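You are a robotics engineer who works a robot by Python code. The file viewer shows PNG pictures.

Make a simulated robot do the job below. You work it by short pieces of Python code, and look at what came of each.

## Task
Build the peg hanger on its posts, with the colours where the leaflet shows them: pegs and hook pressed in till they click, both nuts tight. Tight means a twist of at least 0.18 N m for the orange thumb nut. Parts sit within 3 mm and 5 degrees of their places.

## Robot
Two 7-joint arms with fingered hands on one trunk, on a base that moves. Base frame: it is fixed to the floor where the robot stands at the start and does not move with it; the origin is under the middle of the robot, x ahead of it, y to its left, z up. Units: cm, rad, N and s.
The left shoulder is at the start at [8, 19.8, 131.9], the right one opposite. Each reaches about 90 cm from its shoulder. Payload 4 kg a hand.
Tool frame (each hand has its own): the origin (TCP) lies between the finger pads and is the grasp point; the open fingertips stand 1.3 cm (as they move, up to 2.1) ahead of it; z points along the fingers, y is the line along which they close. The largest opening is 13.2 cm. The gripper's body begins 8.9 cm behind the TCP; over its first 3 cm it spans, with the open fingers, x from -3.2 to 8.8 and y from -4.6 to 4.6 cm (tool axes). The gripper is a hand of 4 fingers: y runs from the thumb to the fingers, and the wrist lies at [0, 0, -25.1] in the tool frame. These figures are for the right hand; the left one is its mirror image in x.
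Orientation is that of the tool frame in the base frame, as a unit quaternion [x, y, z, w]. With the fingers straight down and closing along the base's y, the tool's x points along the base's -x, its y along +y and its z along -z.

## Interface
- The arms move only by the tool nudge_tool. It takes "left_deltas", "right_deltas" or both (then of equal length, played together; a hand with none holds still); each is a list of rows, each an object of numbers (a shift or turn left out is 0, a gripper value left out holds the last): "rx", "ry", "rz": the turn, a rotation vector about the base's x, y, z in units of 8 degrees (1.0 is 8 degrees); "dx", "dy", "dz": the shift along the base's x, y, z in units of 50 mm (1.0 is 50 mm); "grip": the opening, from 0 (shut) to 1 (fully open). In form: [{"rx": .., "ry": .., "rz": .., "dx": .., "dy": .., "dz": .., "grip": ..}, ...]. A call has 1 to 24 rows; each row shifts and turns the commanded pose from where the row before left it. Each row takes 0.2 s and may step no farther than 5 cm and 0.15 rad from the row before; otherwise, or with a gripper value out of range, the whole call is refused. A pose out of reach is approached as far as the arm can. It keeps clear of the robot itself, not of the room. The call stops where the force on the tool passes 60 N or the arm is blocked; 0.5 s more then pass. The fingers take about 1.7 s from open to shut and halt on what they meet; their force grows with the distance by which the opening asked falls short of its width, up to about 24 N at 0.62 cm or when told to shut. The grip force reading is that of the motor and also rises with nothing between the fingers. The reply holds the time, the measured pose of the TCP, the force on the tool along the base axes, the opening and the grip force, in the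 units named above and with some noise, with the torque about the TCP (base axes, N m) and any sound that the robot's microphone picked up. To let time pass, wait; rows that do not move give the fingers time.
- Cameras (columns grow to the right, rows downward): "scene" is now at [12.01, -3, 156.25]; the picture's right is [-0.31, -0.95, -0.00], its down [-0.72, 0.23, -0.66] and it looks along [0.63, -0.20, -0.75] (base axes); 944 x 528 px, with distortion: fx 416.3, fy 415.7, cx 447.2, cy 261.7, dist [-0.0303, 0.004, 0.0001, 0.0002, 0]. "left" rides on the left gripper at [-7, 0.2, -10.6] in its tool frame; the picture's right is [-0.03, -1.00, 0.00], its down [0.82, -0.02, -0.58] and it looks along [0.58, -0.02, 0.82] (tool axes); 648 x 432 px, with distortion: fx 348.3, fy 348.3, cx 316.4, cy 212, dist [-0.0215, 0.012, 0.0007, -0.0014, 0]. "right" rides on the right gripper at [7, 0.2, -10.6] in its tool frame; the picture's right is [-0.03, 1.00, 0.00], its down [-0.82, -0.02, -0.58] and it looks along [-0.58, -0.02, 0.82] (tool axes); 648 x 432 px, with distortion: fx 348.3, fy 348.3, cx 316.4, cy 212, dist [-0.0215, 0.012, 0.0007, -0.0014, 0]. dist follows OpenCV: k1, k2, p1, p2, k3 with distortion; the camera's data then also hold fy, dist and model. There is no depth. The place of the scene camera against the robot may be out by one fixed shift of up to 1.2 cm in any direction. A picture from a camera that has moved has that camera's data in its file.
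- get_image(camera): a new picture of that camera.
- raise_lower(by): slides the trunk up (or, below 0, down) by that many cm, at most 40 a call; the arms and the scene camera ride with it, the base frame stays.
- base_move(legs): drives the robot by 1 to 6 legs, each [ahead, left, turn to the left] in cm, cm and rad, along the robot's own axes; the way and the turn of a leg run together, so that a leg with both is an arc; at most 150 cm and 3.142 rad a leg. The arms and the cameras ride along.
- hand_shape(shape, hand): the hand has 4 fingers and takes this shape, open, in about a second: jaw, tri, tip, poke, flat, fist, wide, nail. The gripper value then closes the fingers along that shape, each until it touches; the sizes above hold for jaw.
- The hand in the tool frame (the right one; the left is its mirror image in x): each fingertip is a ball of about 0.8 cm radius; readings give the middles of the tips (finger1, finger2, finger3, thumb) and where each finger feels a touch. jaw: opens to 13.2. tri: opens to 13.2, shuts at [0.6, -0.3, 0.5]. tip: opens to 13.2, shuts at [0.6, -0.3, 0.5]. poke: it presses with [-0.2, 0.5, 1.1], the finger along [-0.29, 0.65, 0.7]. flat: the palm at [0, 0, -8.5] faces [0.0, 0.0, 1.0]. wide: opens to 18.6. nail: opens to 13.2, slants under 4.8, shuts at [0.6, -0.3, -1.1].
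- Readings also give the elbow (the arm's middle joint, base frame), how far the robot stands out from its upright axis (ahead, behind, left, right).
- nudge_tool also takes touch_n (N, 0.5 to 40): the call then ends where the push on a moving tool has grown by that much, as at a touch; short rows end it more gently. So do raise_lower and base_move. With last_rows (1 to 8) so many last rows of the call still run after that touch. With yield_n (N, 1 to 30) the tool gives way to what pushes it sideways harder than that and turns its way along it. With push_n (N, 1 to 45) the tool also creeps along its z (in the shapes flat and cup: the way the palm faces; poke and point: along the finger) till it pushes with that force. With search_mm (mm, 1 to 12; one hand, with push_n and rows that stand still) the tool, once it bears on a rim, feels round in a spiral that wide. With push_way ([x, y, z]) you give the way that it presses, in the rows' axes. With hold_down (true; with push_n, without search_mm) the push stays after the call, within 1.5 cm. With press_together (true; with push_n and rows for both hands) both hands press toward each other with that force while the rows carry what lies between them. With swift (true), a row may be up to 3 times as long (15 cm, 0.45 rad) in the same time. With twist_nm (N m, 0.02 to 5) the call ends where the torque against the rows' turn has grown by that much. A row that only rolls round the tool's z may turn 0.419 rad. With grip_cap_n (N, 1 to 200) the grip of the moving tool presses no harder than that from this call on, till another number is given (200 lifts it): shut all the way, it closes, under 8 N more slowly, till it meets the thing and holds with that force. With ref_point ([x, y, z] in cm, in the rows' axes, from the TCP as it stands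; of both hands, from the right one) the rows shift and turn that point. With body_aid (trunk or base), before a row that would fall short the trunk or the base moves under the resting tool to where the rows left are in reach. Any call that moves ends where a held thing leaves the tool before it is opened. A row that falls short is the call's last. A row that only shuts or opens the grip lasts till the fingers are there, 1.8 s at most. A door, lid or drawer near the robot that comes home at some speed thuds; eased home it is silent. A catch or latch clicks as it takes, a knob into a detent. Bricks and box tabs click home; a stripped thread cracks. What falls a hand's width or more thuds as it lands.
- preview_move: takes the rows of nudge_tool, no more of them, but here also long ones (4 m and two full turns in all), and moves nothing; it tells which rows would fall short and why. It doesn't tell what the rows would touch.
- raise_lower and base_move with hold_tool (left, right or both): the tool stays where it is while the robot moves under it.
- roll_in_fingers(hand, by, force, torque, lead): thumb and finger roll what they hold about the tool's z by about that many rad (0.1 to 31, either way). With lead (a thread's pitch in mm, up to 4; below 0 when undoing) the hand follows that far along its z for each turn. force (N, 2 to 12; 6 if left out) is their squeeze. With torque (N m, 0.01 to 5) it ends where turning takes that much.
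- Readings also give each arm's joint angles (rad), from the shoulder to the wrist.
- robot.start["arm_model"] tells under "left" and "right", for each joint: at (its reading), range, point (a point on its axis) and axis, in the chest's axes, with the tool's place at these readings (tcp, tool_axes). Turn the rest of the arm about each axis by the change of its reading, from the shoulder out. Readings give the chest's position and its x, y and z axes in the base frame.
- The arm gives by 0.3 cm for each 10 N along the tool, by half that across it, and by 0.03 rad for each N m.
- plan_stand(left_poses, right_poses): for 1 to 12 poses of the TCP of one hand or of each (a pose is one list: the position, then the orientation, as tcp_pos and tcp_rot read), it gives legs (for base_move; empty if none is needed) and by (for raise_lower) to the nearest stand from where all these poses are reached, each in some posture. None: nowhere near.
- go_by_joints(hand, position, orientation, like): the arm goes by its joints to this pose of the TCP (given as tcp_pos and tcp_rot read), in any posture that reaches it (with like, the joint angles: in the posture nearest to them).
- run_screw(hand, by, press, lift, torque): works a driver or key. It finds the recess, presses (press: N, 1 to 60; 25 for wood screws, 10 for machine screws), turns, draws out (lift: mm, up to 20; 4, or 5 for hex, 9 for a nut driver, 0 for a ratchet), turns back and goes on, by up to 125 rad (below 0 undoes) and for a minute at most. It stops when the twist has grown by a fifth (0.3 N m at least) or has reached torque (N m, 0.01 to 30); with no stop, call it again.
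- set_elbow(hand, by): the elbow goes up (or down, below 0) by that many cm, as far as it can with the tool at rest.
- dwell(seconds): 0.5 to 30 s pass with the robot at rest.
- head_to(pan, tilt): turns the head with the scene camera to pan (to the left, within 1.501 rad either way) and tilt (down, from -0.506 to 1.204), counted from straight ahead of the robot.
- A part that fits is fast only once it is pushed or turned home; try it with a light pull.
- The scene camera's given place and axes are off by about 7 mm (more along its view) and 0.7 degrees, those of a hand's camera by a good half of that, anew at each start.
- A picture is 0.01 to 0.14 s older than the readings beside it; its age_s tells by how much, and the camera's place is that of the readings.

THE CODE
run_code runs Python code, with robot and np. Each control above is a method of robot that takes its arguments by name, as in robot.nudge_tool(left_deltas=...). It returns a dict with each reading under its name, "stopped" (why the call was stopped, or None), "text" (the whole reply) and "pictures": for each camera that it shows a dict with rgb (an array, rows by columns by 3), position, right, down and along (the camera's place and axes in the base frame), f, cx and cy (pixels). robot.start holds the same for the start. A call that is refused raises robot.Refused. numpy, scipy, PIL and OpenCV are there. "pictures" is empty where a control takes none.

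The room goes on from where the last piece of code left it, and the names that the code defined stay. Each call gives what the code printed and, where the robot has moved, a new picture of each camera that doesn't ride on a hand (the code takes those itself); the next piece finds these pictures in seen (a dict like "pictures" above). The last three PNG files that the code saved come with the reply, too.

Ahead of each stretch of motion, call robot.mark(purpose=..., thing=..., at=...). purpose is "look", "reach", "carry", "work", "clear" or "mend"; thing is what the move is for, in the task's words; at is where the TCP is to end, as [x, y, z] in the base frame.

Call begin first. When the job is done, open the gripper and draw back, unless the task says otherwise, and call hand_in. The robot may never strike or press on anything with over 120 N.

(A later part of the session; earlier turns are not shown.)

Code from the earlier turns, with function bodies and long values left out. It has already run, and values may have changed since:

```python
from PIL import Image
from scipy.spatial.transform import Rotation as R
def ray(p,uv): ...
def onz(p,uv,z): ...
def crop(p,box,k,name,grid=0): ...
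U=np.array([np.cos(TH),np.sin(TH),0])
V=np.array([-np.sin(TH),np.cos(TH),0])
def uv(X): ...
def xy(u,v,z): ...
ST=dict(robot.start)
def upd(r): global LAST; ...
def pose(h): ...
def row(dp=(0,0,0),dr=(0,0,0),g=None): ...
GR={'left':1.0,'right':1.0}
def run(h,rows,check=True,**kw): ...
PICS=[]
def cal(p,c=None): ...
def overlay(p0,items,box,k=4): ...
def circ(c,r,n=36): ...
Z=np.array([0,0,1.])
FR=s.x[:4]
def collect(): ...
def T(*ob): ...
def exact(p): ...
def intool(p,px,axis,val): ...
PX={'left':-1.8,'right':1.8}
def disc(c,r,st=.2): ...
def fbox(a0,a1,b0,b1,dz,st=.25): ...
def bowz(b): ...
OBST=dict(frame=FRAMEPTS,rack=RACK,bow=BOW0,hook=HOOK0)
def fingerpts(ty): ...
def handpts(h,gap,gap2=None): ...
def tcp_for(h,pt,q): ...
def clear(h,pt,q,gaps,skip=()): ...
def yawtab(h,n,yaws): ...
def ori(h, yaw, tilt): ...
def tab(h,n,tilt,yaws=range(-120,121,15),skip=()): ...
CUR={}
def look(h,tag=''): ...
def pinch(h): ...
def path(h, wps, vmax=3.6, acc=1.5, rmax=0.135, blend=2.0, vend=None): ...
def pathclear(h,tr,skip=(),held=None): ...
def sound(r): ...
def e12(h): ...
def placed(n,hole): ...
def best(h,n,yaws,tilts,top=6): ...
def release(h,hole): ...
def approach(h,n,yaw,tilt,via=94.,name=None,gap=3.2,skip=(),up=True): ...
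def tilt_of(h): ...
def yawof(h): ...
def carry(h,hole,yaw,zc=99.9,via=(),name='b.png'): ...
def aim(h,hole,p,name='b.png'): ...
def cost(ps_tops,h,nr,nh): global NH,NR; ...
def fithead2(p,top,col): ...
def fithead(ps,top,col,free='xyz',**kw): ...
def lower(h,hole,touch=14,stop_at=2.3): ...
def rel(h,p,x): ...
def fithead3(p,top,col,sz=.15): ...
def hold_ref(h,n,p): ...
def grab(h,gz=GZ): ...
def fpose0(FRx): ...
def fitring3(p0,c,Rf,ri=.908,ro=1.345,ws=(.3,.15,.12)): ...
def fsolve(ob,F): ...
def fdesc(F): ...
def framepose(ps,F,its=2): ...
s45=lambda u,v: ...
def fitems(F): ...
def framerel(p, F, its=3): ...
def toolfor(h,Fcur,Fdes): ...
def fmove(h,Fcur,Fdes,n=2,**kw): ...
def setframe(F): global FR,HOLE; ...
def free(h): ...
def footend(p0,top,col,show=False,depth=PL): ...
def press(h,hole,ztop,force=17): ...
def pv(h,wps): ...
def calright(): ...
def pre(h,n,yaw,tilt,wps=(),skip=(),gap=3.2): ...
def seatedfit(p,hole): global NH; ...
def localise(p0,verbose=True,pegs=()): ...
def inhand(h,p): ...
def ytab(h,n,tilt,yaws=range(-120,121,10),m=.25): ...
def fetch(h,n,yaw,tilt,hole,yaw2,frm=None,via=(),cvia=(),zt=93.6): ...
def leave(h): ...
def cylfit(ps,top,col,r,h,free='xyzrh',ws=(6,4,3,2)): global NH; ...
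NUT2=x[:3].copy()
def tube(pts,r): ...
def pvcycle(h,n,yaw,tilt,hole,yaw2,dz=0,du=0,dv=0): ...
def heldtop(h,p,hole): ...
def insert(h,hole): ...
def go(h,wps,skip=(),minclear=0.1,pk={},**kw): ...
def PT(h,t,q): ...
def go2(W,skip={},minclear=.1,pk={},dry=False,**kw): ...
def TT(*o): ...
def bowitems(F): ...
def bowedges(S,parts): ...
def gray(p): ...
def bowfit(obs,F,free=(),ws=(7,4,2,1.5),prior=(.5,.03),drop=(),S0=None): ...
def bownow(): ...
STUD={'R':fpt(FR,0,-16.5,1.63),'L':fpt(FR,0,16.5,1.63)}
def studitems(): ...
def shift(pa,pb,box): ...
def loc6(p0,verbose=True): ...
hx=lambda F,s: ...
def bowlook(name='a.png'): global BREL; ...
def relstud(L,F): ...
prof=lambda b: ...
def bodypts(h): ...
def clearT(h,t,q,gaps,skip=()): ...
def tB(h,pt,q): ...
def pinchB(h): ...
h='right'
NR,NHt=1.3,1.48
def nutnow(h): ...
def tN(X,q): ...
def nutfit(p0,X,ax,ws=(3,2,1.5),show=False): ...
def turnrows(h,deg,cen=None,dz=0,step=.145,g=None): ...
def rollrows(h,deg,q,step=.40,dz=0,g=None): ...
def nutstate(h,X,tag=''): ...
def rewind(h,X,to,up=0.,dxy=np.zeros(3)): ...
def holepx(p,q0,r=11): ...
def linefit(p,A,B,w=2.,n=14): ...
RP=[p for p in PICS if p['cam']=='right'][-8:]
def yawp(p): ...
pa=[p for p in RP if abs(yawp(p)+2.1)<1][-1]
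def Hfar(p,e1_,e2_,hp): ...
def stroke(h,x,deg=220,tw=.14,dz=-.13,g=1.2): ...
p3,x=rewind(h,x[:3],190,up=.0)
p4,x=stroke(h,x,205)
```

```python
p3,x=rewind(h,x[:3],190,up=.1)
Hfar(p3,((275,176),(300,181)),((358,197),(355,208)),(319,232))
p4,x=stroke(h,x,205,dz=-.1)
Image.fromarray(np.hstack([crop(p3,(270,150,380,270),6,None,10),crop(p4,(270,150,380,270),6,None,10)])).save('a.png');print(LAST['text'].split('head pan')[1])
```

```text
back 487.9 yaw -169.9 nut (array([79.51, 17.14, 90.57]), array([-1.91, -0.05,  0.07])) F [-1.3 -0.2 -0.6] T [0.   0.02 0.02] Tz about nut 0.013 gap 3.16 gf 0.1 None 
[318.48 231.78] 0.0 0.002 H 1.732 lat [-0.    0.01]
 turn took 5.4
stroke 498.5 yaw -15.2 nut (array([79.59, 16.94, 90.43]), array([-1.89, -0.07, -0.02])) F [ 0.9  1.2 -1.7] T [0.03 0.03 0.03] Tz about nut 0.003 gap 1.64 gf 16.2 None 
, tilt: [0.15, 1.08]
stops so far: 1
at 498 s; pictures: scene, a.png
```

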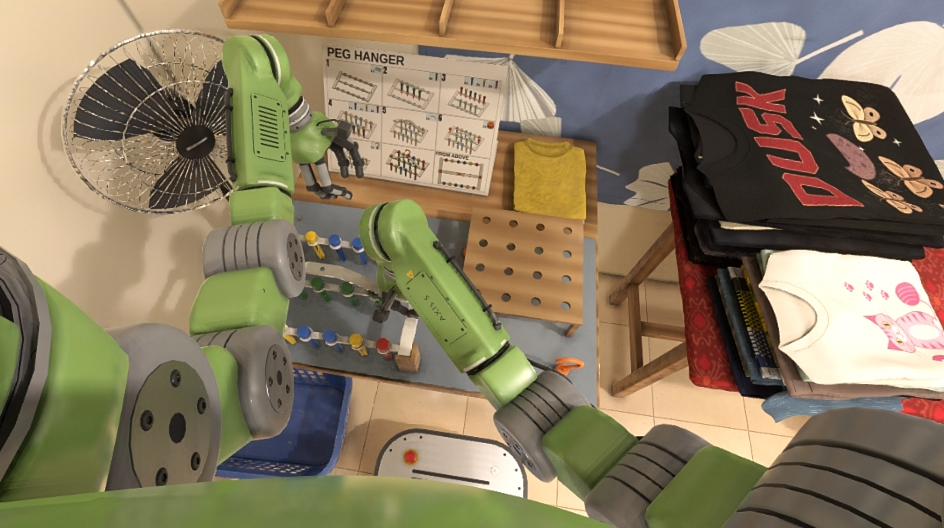

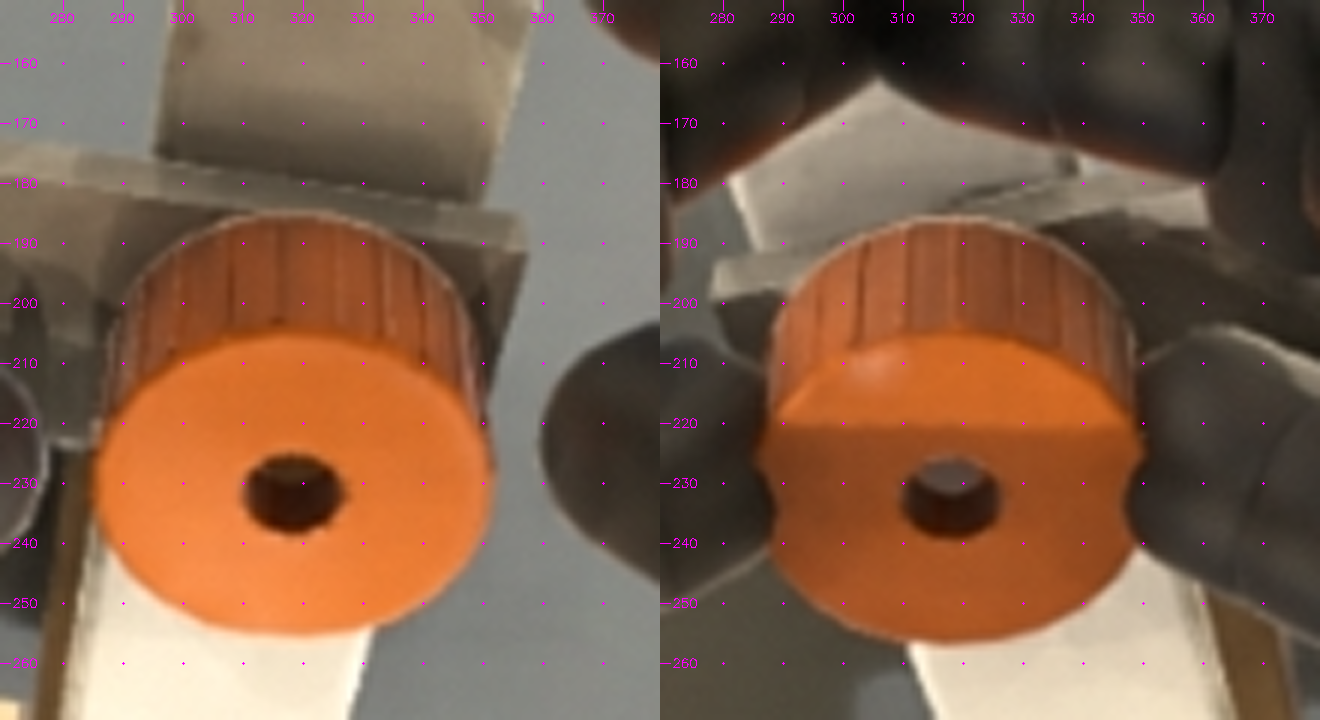

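```python
p3,x=rewind(h,x[:3],190,up=.0)
p4,x=stroke(h,x,205,dz=-.17)
Image.fromarray(np.hstack([crop(p3,(270,150,380,270),6,None,10),crop(p4,(270,150,380,270),6,None,10)])).save('a.png');print(LAST['text'].split('head pan')[1])
```

```text
back 502.9 yaw -169.7 nut (array([79.37, 17.18, 90.47]), array([-1.85,  0.09,  0.2 ])) F [-0.3 -0.9  0.5] T [ 0.01  0.04 -0.01] Tz about nut -0.027 gap 3.33 gf 0.1 None 
 turn took 3.4
stroke 507.1 yaw 87.2 nut (array([79.62, 17.03, 90.42]), array([-1.76, -0.03, -0.05])) F [-0.1  0.9 -0.8] T [-0.01  0.03 -0.01] Tz about nut -0.017 gap 1.7 gf 18.2 None stopped in row 14 (right hand): the torque grew by the amount asked; t
, tilt: [0.15, 1.08]
stops so far: 1
stopped in row 14 (right hand): the torque grew by the amount asked; the commanded pose is now the measured one
at 507 s; pictures: scene, a.png
```

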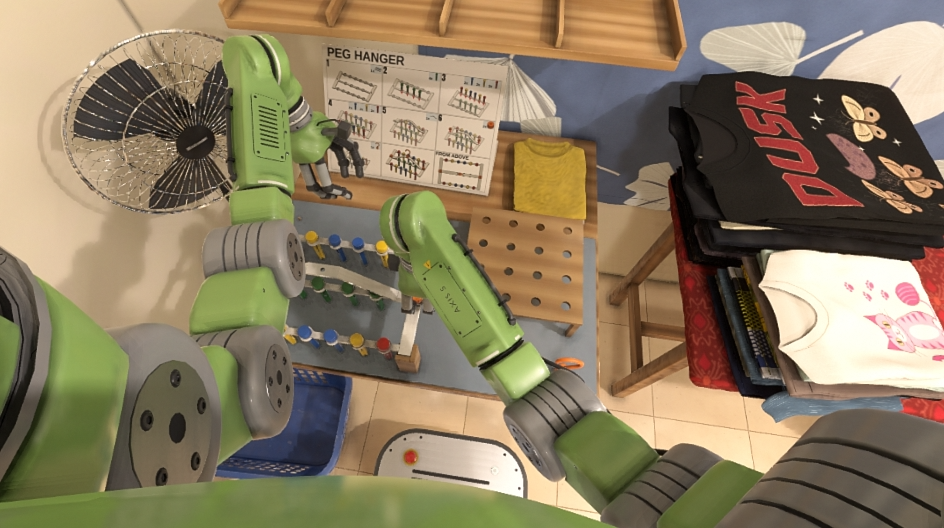

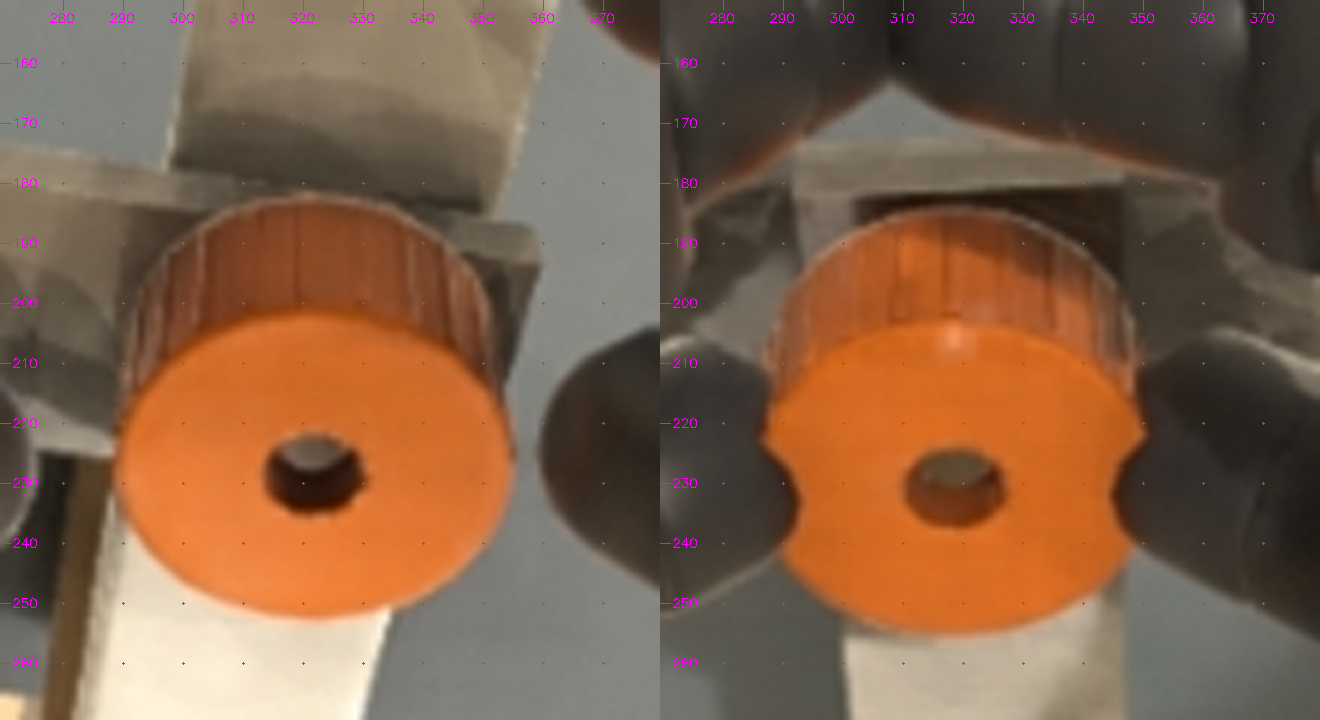

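```python
def twist(h,r):
    t,q=pose(h);F=np.array(r.get(h+'_mean force') or ST[h+'_force']);Tq=np.array(ST[h+'_ft_torque']);rr=q.apply([-PX[h],0,.4])/100;return (Tq-np.cross(rr,F))[2],F,Tq
def tighten(h,goal=.26,step=6,nmax=10):
    log=[]
    for i in range(nmax):
        t,q=pose(h);CUR[h]=(t,q);cen=t+q.apply([-PX[h],0,.4]);r=run(h,turnrows(h,-step,cen,step=.055,dz=-.03 if ST[h+'_force'][2]<1 else 0)+[row(),row()],check=False)
        tz,F,Tq=twist(h,r);log.append(tz);print(i,ST['clock'],'yaw',round(yawof(h)-step,1),'Tz',round(tz,3),'F',F,'T',Tq,'gf',ST[h+'_grasp_force'],r.get('heard'),r['stopped'])
        if tz>=goal or r.get('heard') or r['stopped'] or (i>=3 and tz<max(log[:-2])+.01): break
    return log
log=tighten(h,nmax=4);p5=look(h);Image.fromarray(np.hstack([crop(p4,(270,150,380,270),6,None,10),crop(p5,(270,150,380,270),6,None,10)])).save('a.png');print(LAST.get('right_touch'))
```

```text
0 507.9 yaw 81.2 Tz 0.21 F [0.53 1.04 1.92] T [0.05 0.   0.21] gf 18.6 None None
1 508.8 yaw 75.8 Tz 0.352 F [0.91 1.23 0.61] T [-0.04  0.01  0.35] gf 18.4 None None
[None, [-2.05, 1.29, 0.45], [-1.64, -1.21, 0.39], None]
at 509 s; pictures: scene, a.png
```

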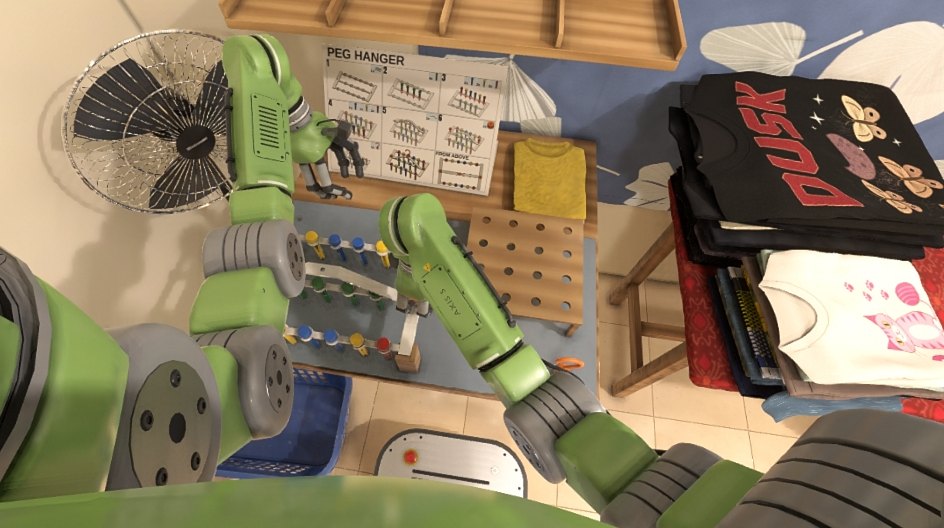

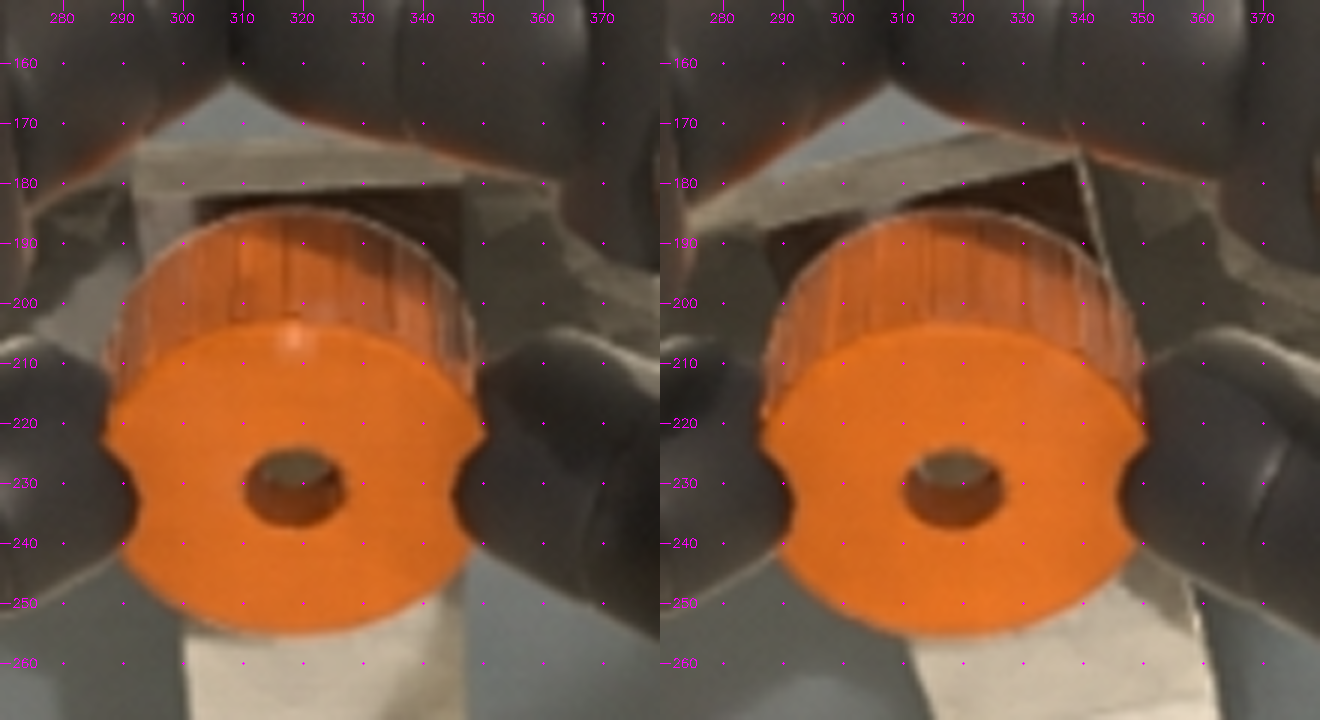

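```python
h='right';OBST['nutR']=np.vstack([circ(STUD['R']+dz*Z,r_,24) for dz,r_ in((.4,1.3),(.4,.6),(-.3,1.3),(-.9,1.3))])
robot.mark(purpose='clear',thing='orange thumb nut',at=list(xy(73,9,94)))
r=run(h,[row(g=3.8/13.2)],check=False);print(r.get('right_touch'),ST['right_finger_gap'],ST['right_force'],r.get('heard'))
if r.get('right_touch') is None and ST['right_finger_gap']>3.3:
    look(h);p0=pinch(h);q=ori(h,0,14)
    Rn=go(h,[(p0+3.6*Z,None,3.8),(xy(72,9.5,94.5),q,6.5)],skip=('nutR',));localise(Rn)
    x2,info=cylfit([Rn],NUT2,'o',NR,NHt,'xy',ws=(8,6,4,2));print(None if x2 is None else uv(x2[:3]),info,ST['right_joint angles'])
    Image.fromarray(overlay(Rn,[(circ(NUT2,NR),(255,0,255))],(0,0,648,432),2)).save('a.png')
```

```text
None 3.85 [-0.3, 0.7, 0.2] None
go right 13 rows; clear (0.57, 'frame') t 513.0 stop None pinch [72.    9.34 94.49] err [-0.   -0.16 -0.01] F [0.0, -0.1, -0.7] gap 6.46 []
  no landmarks
[95.94  8.15 80.69] ([21], 0.09) [-0.869, -0.281, 0.452, 1.899, 2.011, 2.436, 1.419]
at 513 s; pictures: scene, a.png
```

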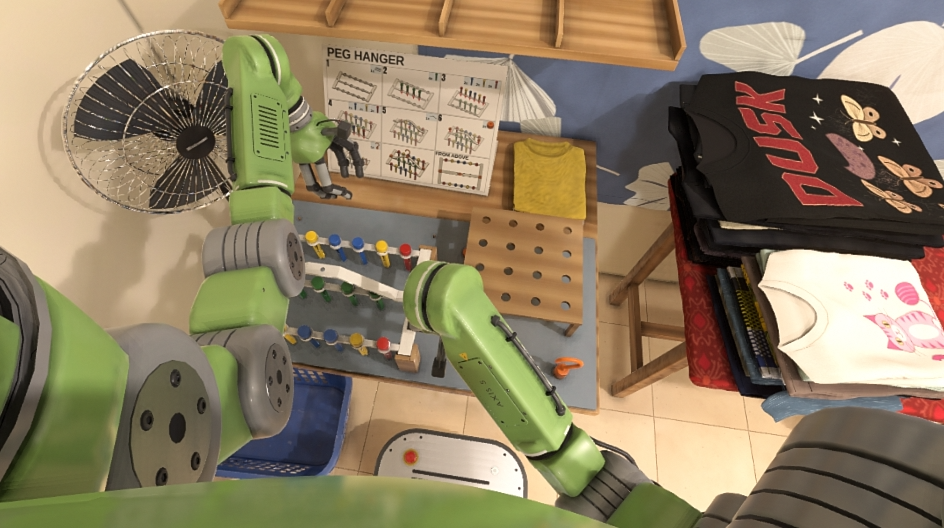

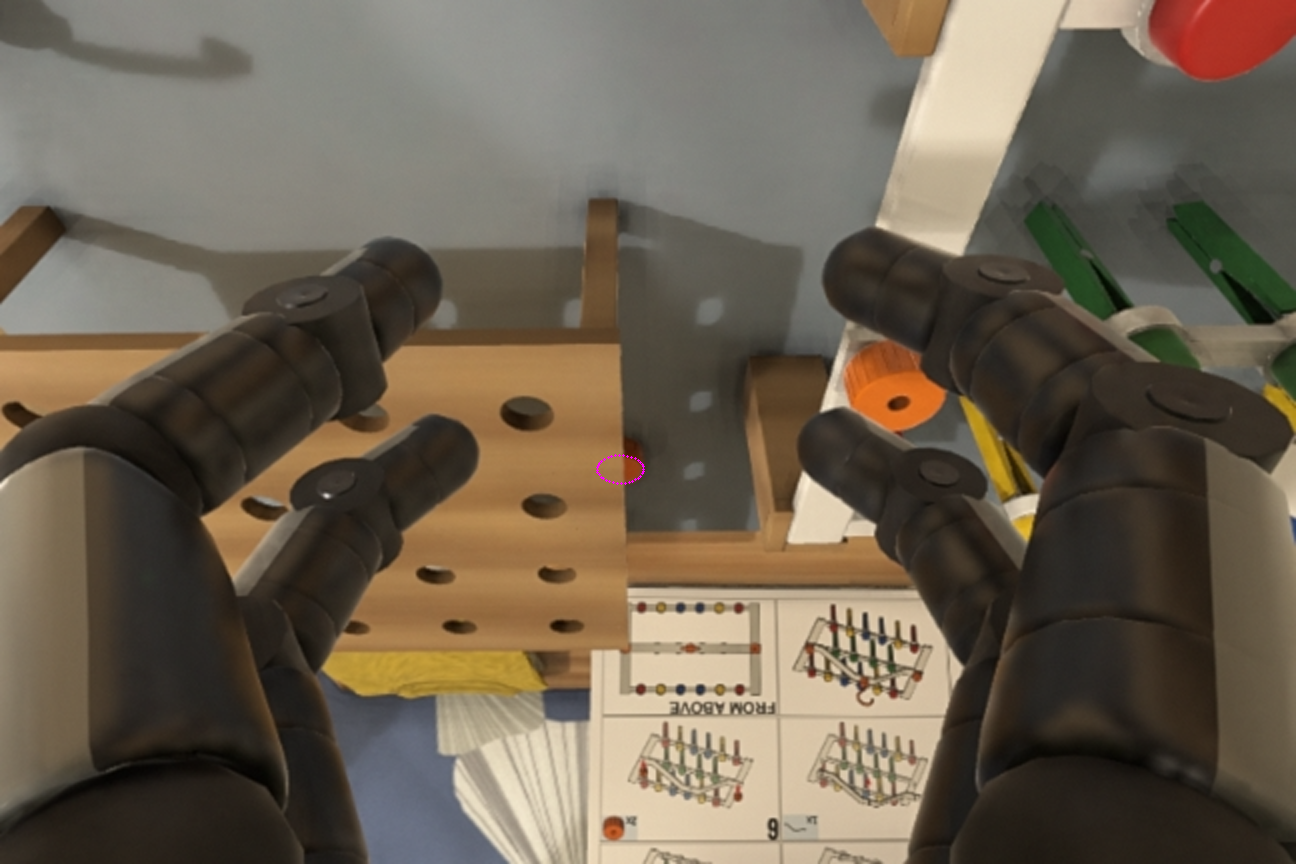

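```python
h='left';look(h);NUT2=.5*(NUT2+x2[:3]);t,q=CUR[h]
qa=ori(h,-10,-12);qb=ori(h,-100,-5);qc=ori(h,-181,0);tc=xy(97.65,21,95)
w=[(PT(h,xy(97,29,99),qa),qa),(PT(h,xy(97.4,25,97.5),qb),qb),(PT(h,tc,qc),qc)]
rows,tr=path(h,w,rmax=.27,vmax=3.6,acc=2.5);print(len(rows),pathclear(h,tr))
big=[row(xy(97,29,99)-t,(qa*q.inv()).as_rotvec()),row(xy(.4,-4,-1.5),(qb*qa.inv()).as_rotvec()),row(xy(.25,-4,-2.5),(qc*qb.inv()).as_rotvec()),row(xy(0,-1.5,-12.5)),row(xy(0,-3.8,-3.4)),row(xy(1.2,0,1.8),(0,0,np.radians(-9))),row(xy(0,0,6))]
print(robot.preview_move(left_deltas=big)['text']);print(ST['left_joint angles'],ST['chest position'],uv(NUT2))
```

```text
18 (5.87, 'inF1')
every row is in reach
left fingertips at the last pose, as now bent (base frame): [[101.6, -14.4, 86.5], [98.5, -12.7, 86.5], [96.0, -17.3, 86.5], [99.2, -19.0, 86.4]]
[0.307, 0.382, 0.627, 0.836, 2.396, 2.625, 1.695] [39.78, -6.59, 140.31] [95.85  8.18 80.69]
at 513 s; pictures: scene
```

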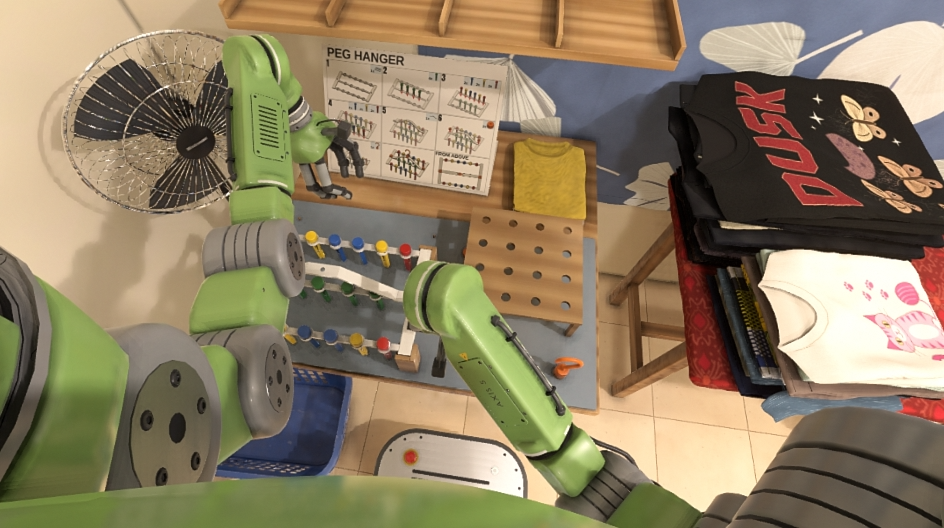

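```python
robot.mark(purpose='reach',thing='orange thumb nut',at=list(xy(97.65,15.8,79.2)))
w=[(PT(h,xy(97,29,99),qa),qa,3.6),(PT(h,xy(97.4,25,97.5),qb),qb,6.),(PT(h,xy(97.65,21,92),qc),qc,13.2)]
rows,tr=path(h,w,rmax=.27,vmax=3.6,acc=2.5);print(len(rows),pathclear(h,tr))
r=run(h,rows,check=False,swift=True);print(r['stopped'],ST['left_joint angles'],ST['left_fingertips'])
if not r['stopped']:
    r=upd(robot.hand_shape(shape='wide',hand='left'));GR[h]=1.;print(ST['left_fingertips'],ST['left_finger_gap'],ST['clock'])
La=look(h);Ro=look('right');print(uv(CUR[h][0]),yawof(h),uv(np.array(ST['left_elbow'])))
Image.fromarray(overlay(La,[(circ(NUT2,NR),(255,0,255))],(0,0,648,432),2)).save('a.png');crop(Ro,(180,170,500,432),4,'b.png',20)
```

```text
18 (3.13, 'inF1')
None [-0.094, 0.15, 1.084, 0.319, 2.531, 1.894, -2.098] [[-1.76, 7.28, 0.48], [1.69, 7.34, 0.47], [1.76, -7.28, 0.56], [-1.88, -7.17, 0.56]]
[[-1.81, 10.08, -1.25], [1.82, 10.21, -1.18], [1.83, -10.14, -1.22], [-1.79, -10.09, -1.33]] 18.59 518.2
[97.52 20.84 92.13] 178.98905322539363 [ 67.21  23.62 121.68]
at 518 s; pictures: scene, a.png, b.png
```

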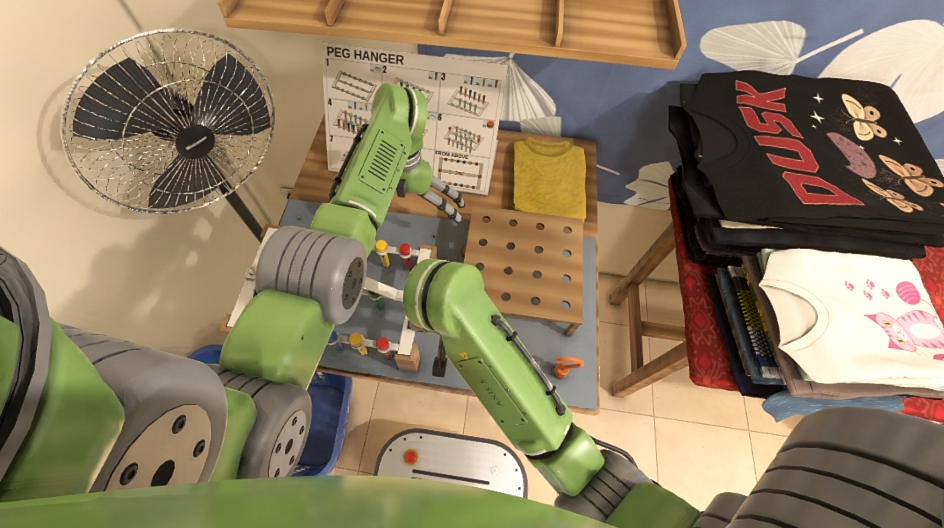

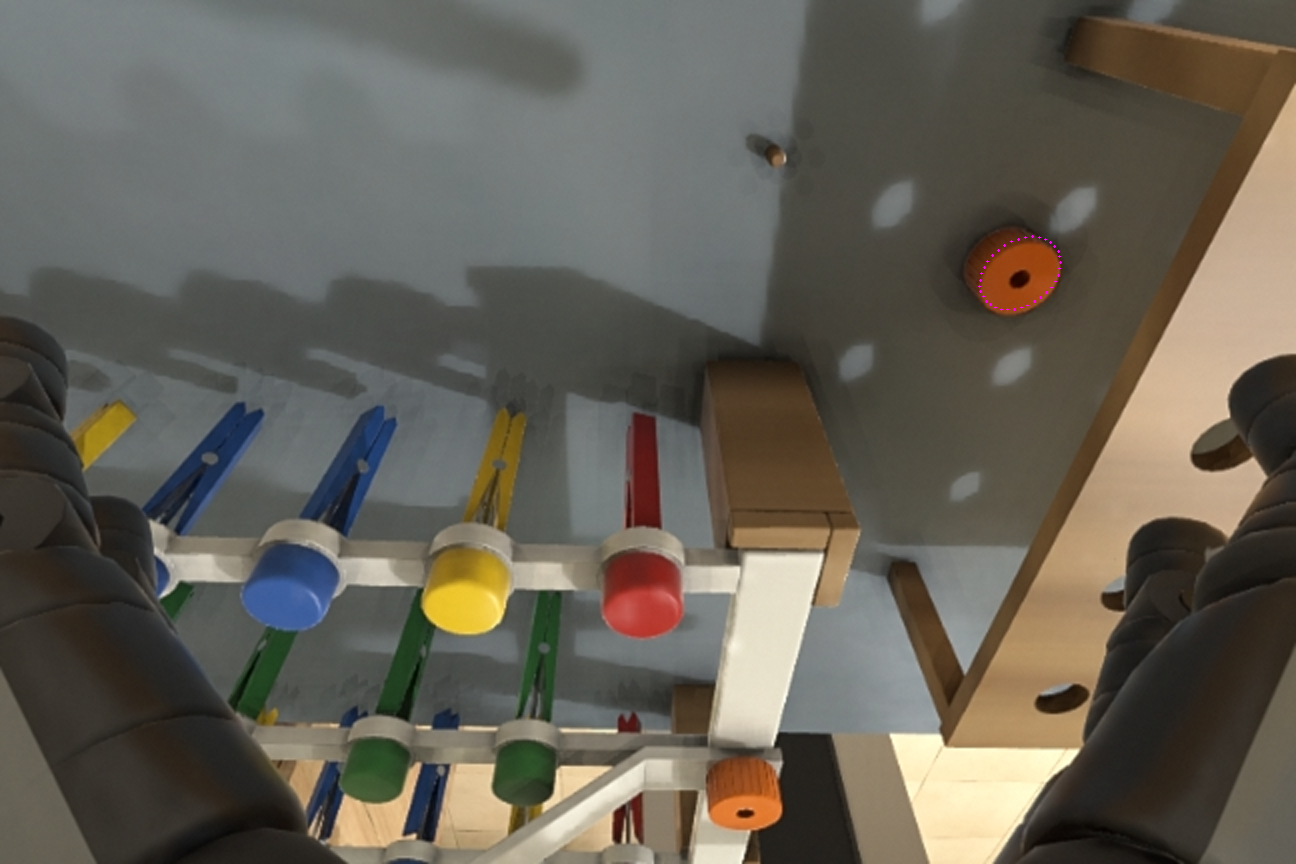

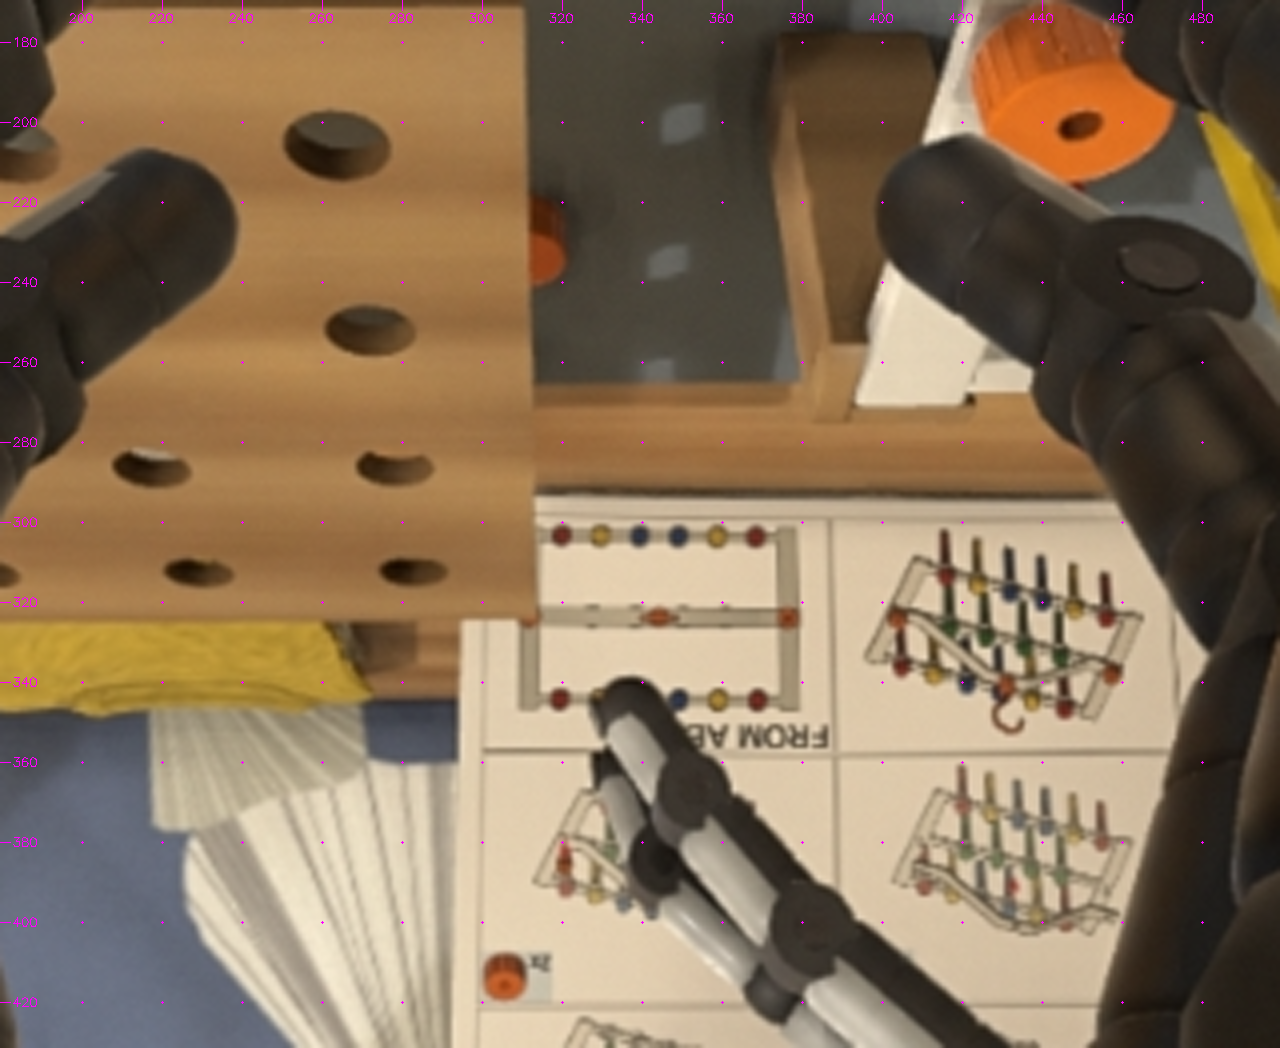

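```python
localise(La);CUR[h]=La['tcp'];localise(Ro);t,q=CUR[h];print(uv(t))
x2,info=cylfit([La],NUT2,'o',NR,1.42,'xy',ws=(8,6,4,2));print('nut',uv(x2[:3]),info);x3,info=cylfit([La],NUT2,'o',NR,1.42,'xyz',ws=(8,6,4,2));print('nut',uv(x3[:3]),info)
c=cal(La);print('pin top',uv(onz(c,(388.5,78.5),79.9)),'pin base',uv(onz(c,(385.5,74.5),79.3)))
print('rack underside edge',[uv(onz(c,p,87.0)) for p in ((622,57),(560,182),(482,338))],'top edge',[uv(onz(c,p,87.8)) for p in ((646,30),(570,183),(473,371))])
print('leg foot',[uv(onz(c,p,79.3)) for p in ((540,8.5),(533,32))],'post',[uv(onz(c,p,79.3)) for p in ((353,181),(399,181))],[uv(onz(c,p,89.0)) for p in ((364,274),(429,266))])
def onu(p,px,u0): o,d=ray(cal(p),px);return uv(o+d*(u0-o@U)/(d@U))
uf=uv(t)[0]-1.8;tip=t+q.apply([1.8,10.1,-1.25]);tip2=t+q.apply([1.8,-10.1,-1.25]);print(uv(tip),uv(tip2))
for n,p in dict(tip=(336.5,347.5),dj=(352.5,366.5),mj=(383,400.5),dj_out=(344.5,372),mj_out=(374.5,409),pl_out=(392,428),pl_in=(425,425)).items(): print(n,onu(Ro,p,uf-(0.8 if n in('dj','mj') else 0)))
big=[row(xy(0.1,-1.5,-9.8)),row(xy(0,-3.8,-3.4)),row(xy(1.2,0,1.8),(0,0,np.radians(-9))),row(xy(0,0,6))];print(robot.preview_move(left_deltas=big)['text'])
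```

```text
loc ['f0', 'f1', 'f2', 'm0', 'm1'] [0.19 0.19 0.09] sd [0.07 0.05 0.06] res 0.74
  no landmarks
[97.71 21.04 92.23]
nut [95.76  8.2  80.69] ([63], 0.2)
nut [95.59  7.97 80.34] ([65], 0.26)
pin top [99.47 16.8  79.9 ] pin base [99.56 16.91 79.3 ]
rack underside edge [array([102.29,   8.44,  87.  ]), array([96.19,  8.54, 87.  ]), array([82.69,  8.79, 87.  ])] top edge [array([103.41,   8.69,  87.8 ]), array([96.61,  8.67, 87.8 ]), array([79.56,  8.89, 87.8 ])]
leg foot [array([103.4 ,   8.31,  79.3 ]), array([102.16,   8.27,  79.3 ])] post [array([91.59, 18.48, 79.3 ]), array([91.64, 14.91, 79.3 ])] [array([91.35, 18.61, 89.  ]), array([92.  , 15.13, 89.  ])]
[96.1  31.16 93.51] [95.74 10.97 93.46]
tip [95.91 10.7  93.22]
dj [95.11 11.93 95.1 ]
mj [95.11 14.14 97.72]
dj_out [95.91 11.28 95.3 ]
mj_out [95.91 13.51 98.15]
pl_out [95.91 14.71 99.49]
pl_in [95.91 17.31 99.33]
every row is in reach
left fingertips at the last pose, as now bent (base frame): [[105.3, -7.8, 87.9], [102.1, -6.0, 87.9], [92.5, -24.0, 87.9], [95.8, -25.6, 88.1]]
at 518 s; pictures: scene
```

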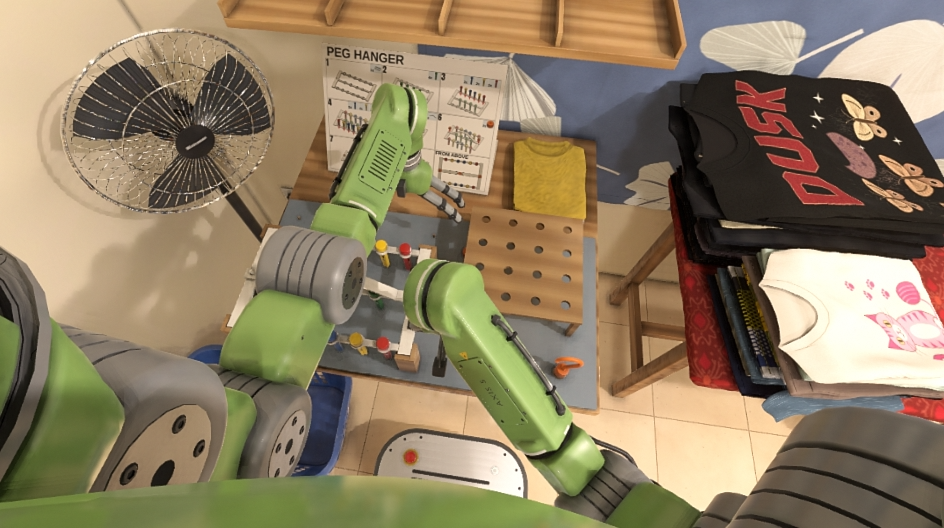

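```python
NUT2=x2[:3].copy();OBST['pins']=np.vstack([circ(xy(99.47,16.8,79.9),.3,8),circ(xy(99.9,49.6,80.),.3,8)])
def tipL(): t,q=CUR['left'];f=np.array(ST['left_fingertips'][2]);return t+q.apply([1.8,f[1],f[2]])
def tippath(pts,vm=1.6):
    P=np.array([tipL()]+[xy(*p) for p in pts]);rows=[]
    for a,b in zip(P[:-1],P[1:]):
        n=int(np.ceil(np.linalg.norm(b-a)/vm));rows+=[row((b-a)/n)]*n
    return rows
rows=tippath([(95.75,10.9,86.5)],3.)+[row(xy(0,-.7,-2.4))]+[row(xy(0,-1.3,-1.0)),row(xy(0,-1.0,-.7))]
r=run(h,rows,touch_n=5);Lb=look(h);Rp=look('right');localise(Lb);CUR[h]=Lb['tcp']
print(r['stopped'],ST['left_force'],r.get('left_touch'),'tip',uv(tipL()),ST['left_joint angles'],ST['chest position'],uv(np.array(ST['left_elbow'])))
x2,info=cylfit([Lb],NUT2,'o',NR,1.42,'xy',ws=(8,6,4,2));print('nut',None if x2 is None else uv(x2[:3]),info)
Image.fromarray(overlay(Lb,[(circ(NUT2,NR),(255,0,255))],(0,0,648,432),2)).save('a.png');crop(Rp,(250,170,450,380),4,'b.png',20)
```

```text
no landmarks
None [-0.4, -0.3, -0.9] None tip [95.77  7.83 82.25] [-0.152, 0.379, 0.607, 0.3, 2.69, 1.534, -1.88] [39.89, -6.73, 140.15] [ 69.53  22.09 118.1 ]
nut [95.76  8.14 80.69] ([28], 0.31)
at 524 s; pictures: scene, a.png, b.png
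```

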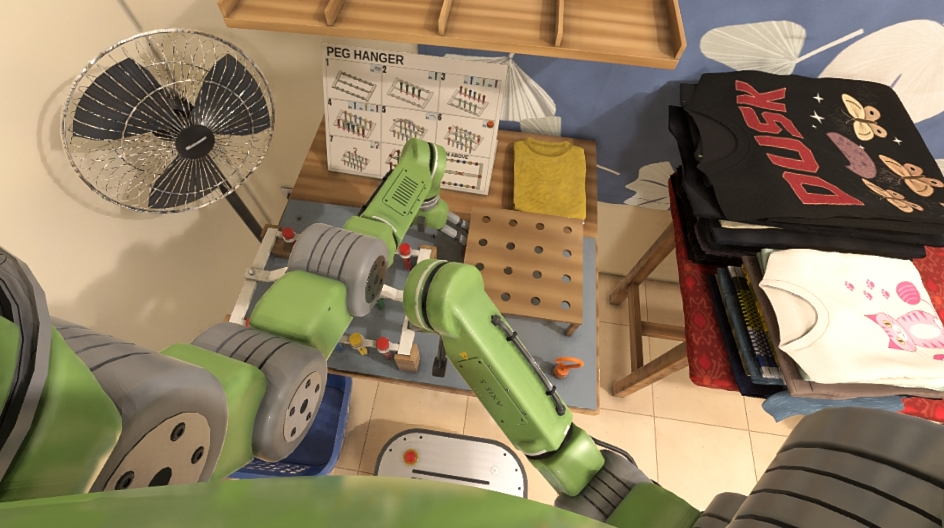

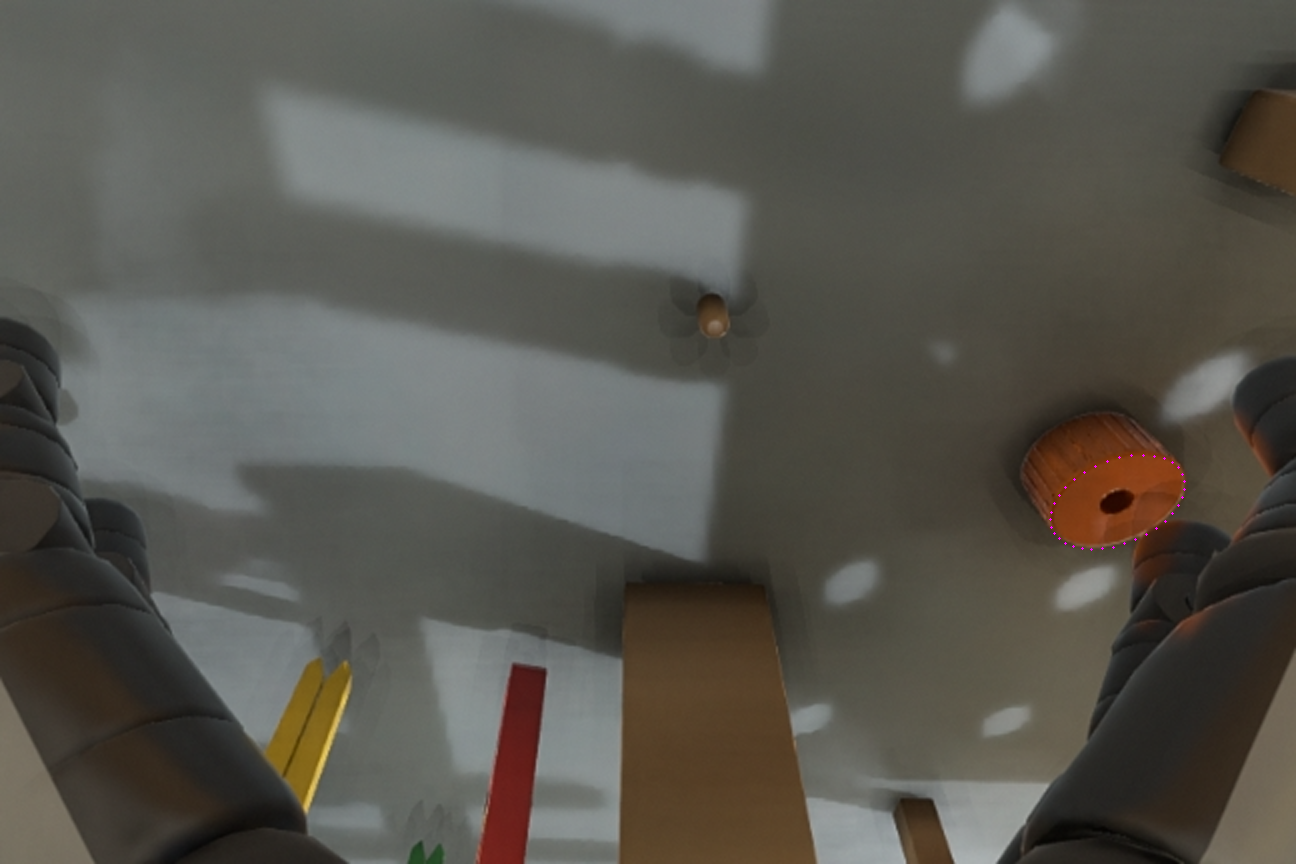

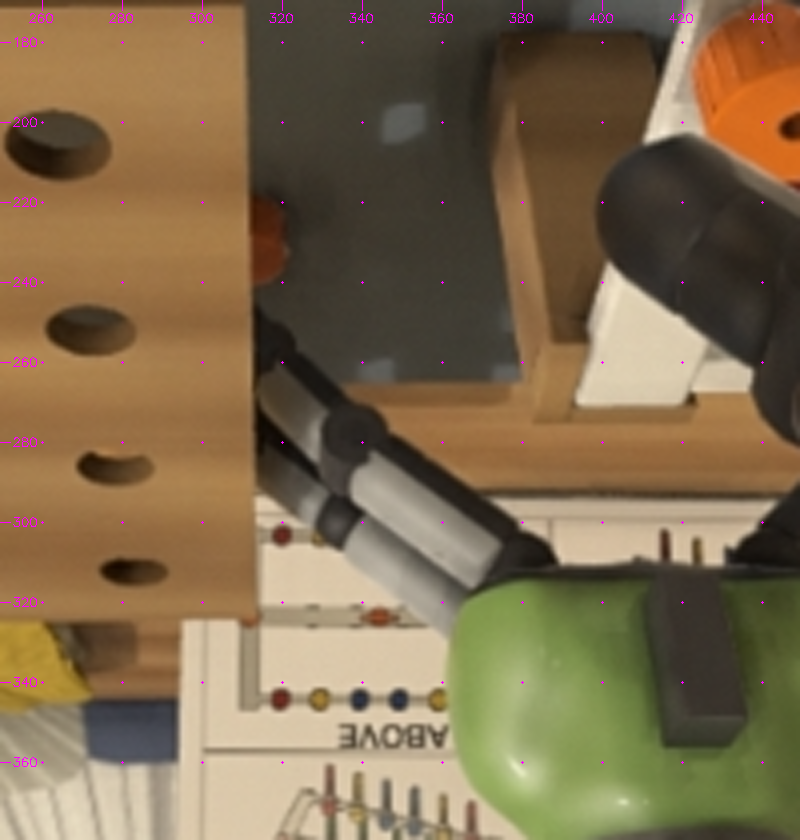

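```python
rows=tippath([(95.62,6.3,81.75),(95.6,5.65,81.0),(95.6,5.55,80.45)],.8)
r=run(h,rows,touch_n=3);Lc=look(h);Rq=look('right')
print(r['stopped'],ST['left_force'],r.get('left_touch'),'tip',uv(tipL()),ST['left_joint angles'],ST['chest position'])
x2,info=cylfit([Lc],NUT2,'o',NR,1.42,'xy',ws=(8,6,4,2));print('nut',None if x2 is None else uv(x2[:3]),info)
Image.fromarray(overlay(Lc,[(circ(NUT2,NR),(255,0,255))],(0,0,648,432),2)).save('a.png');crop(Rq,(250,170,450,380),4,'b.png',20)
```

```text
None [-0.1, 0.6, -0.4] None tip [95.5   5.44 80.62] [-0.199, 0.454, 0.469, 0.326, 2.707, 1.485, -1.813] [39.92, -6.68, 140.15]
nut [95.7   8.16 80.69] ([29], 0.34)
at 525 s; pictures: scene, a.png, b.png
```

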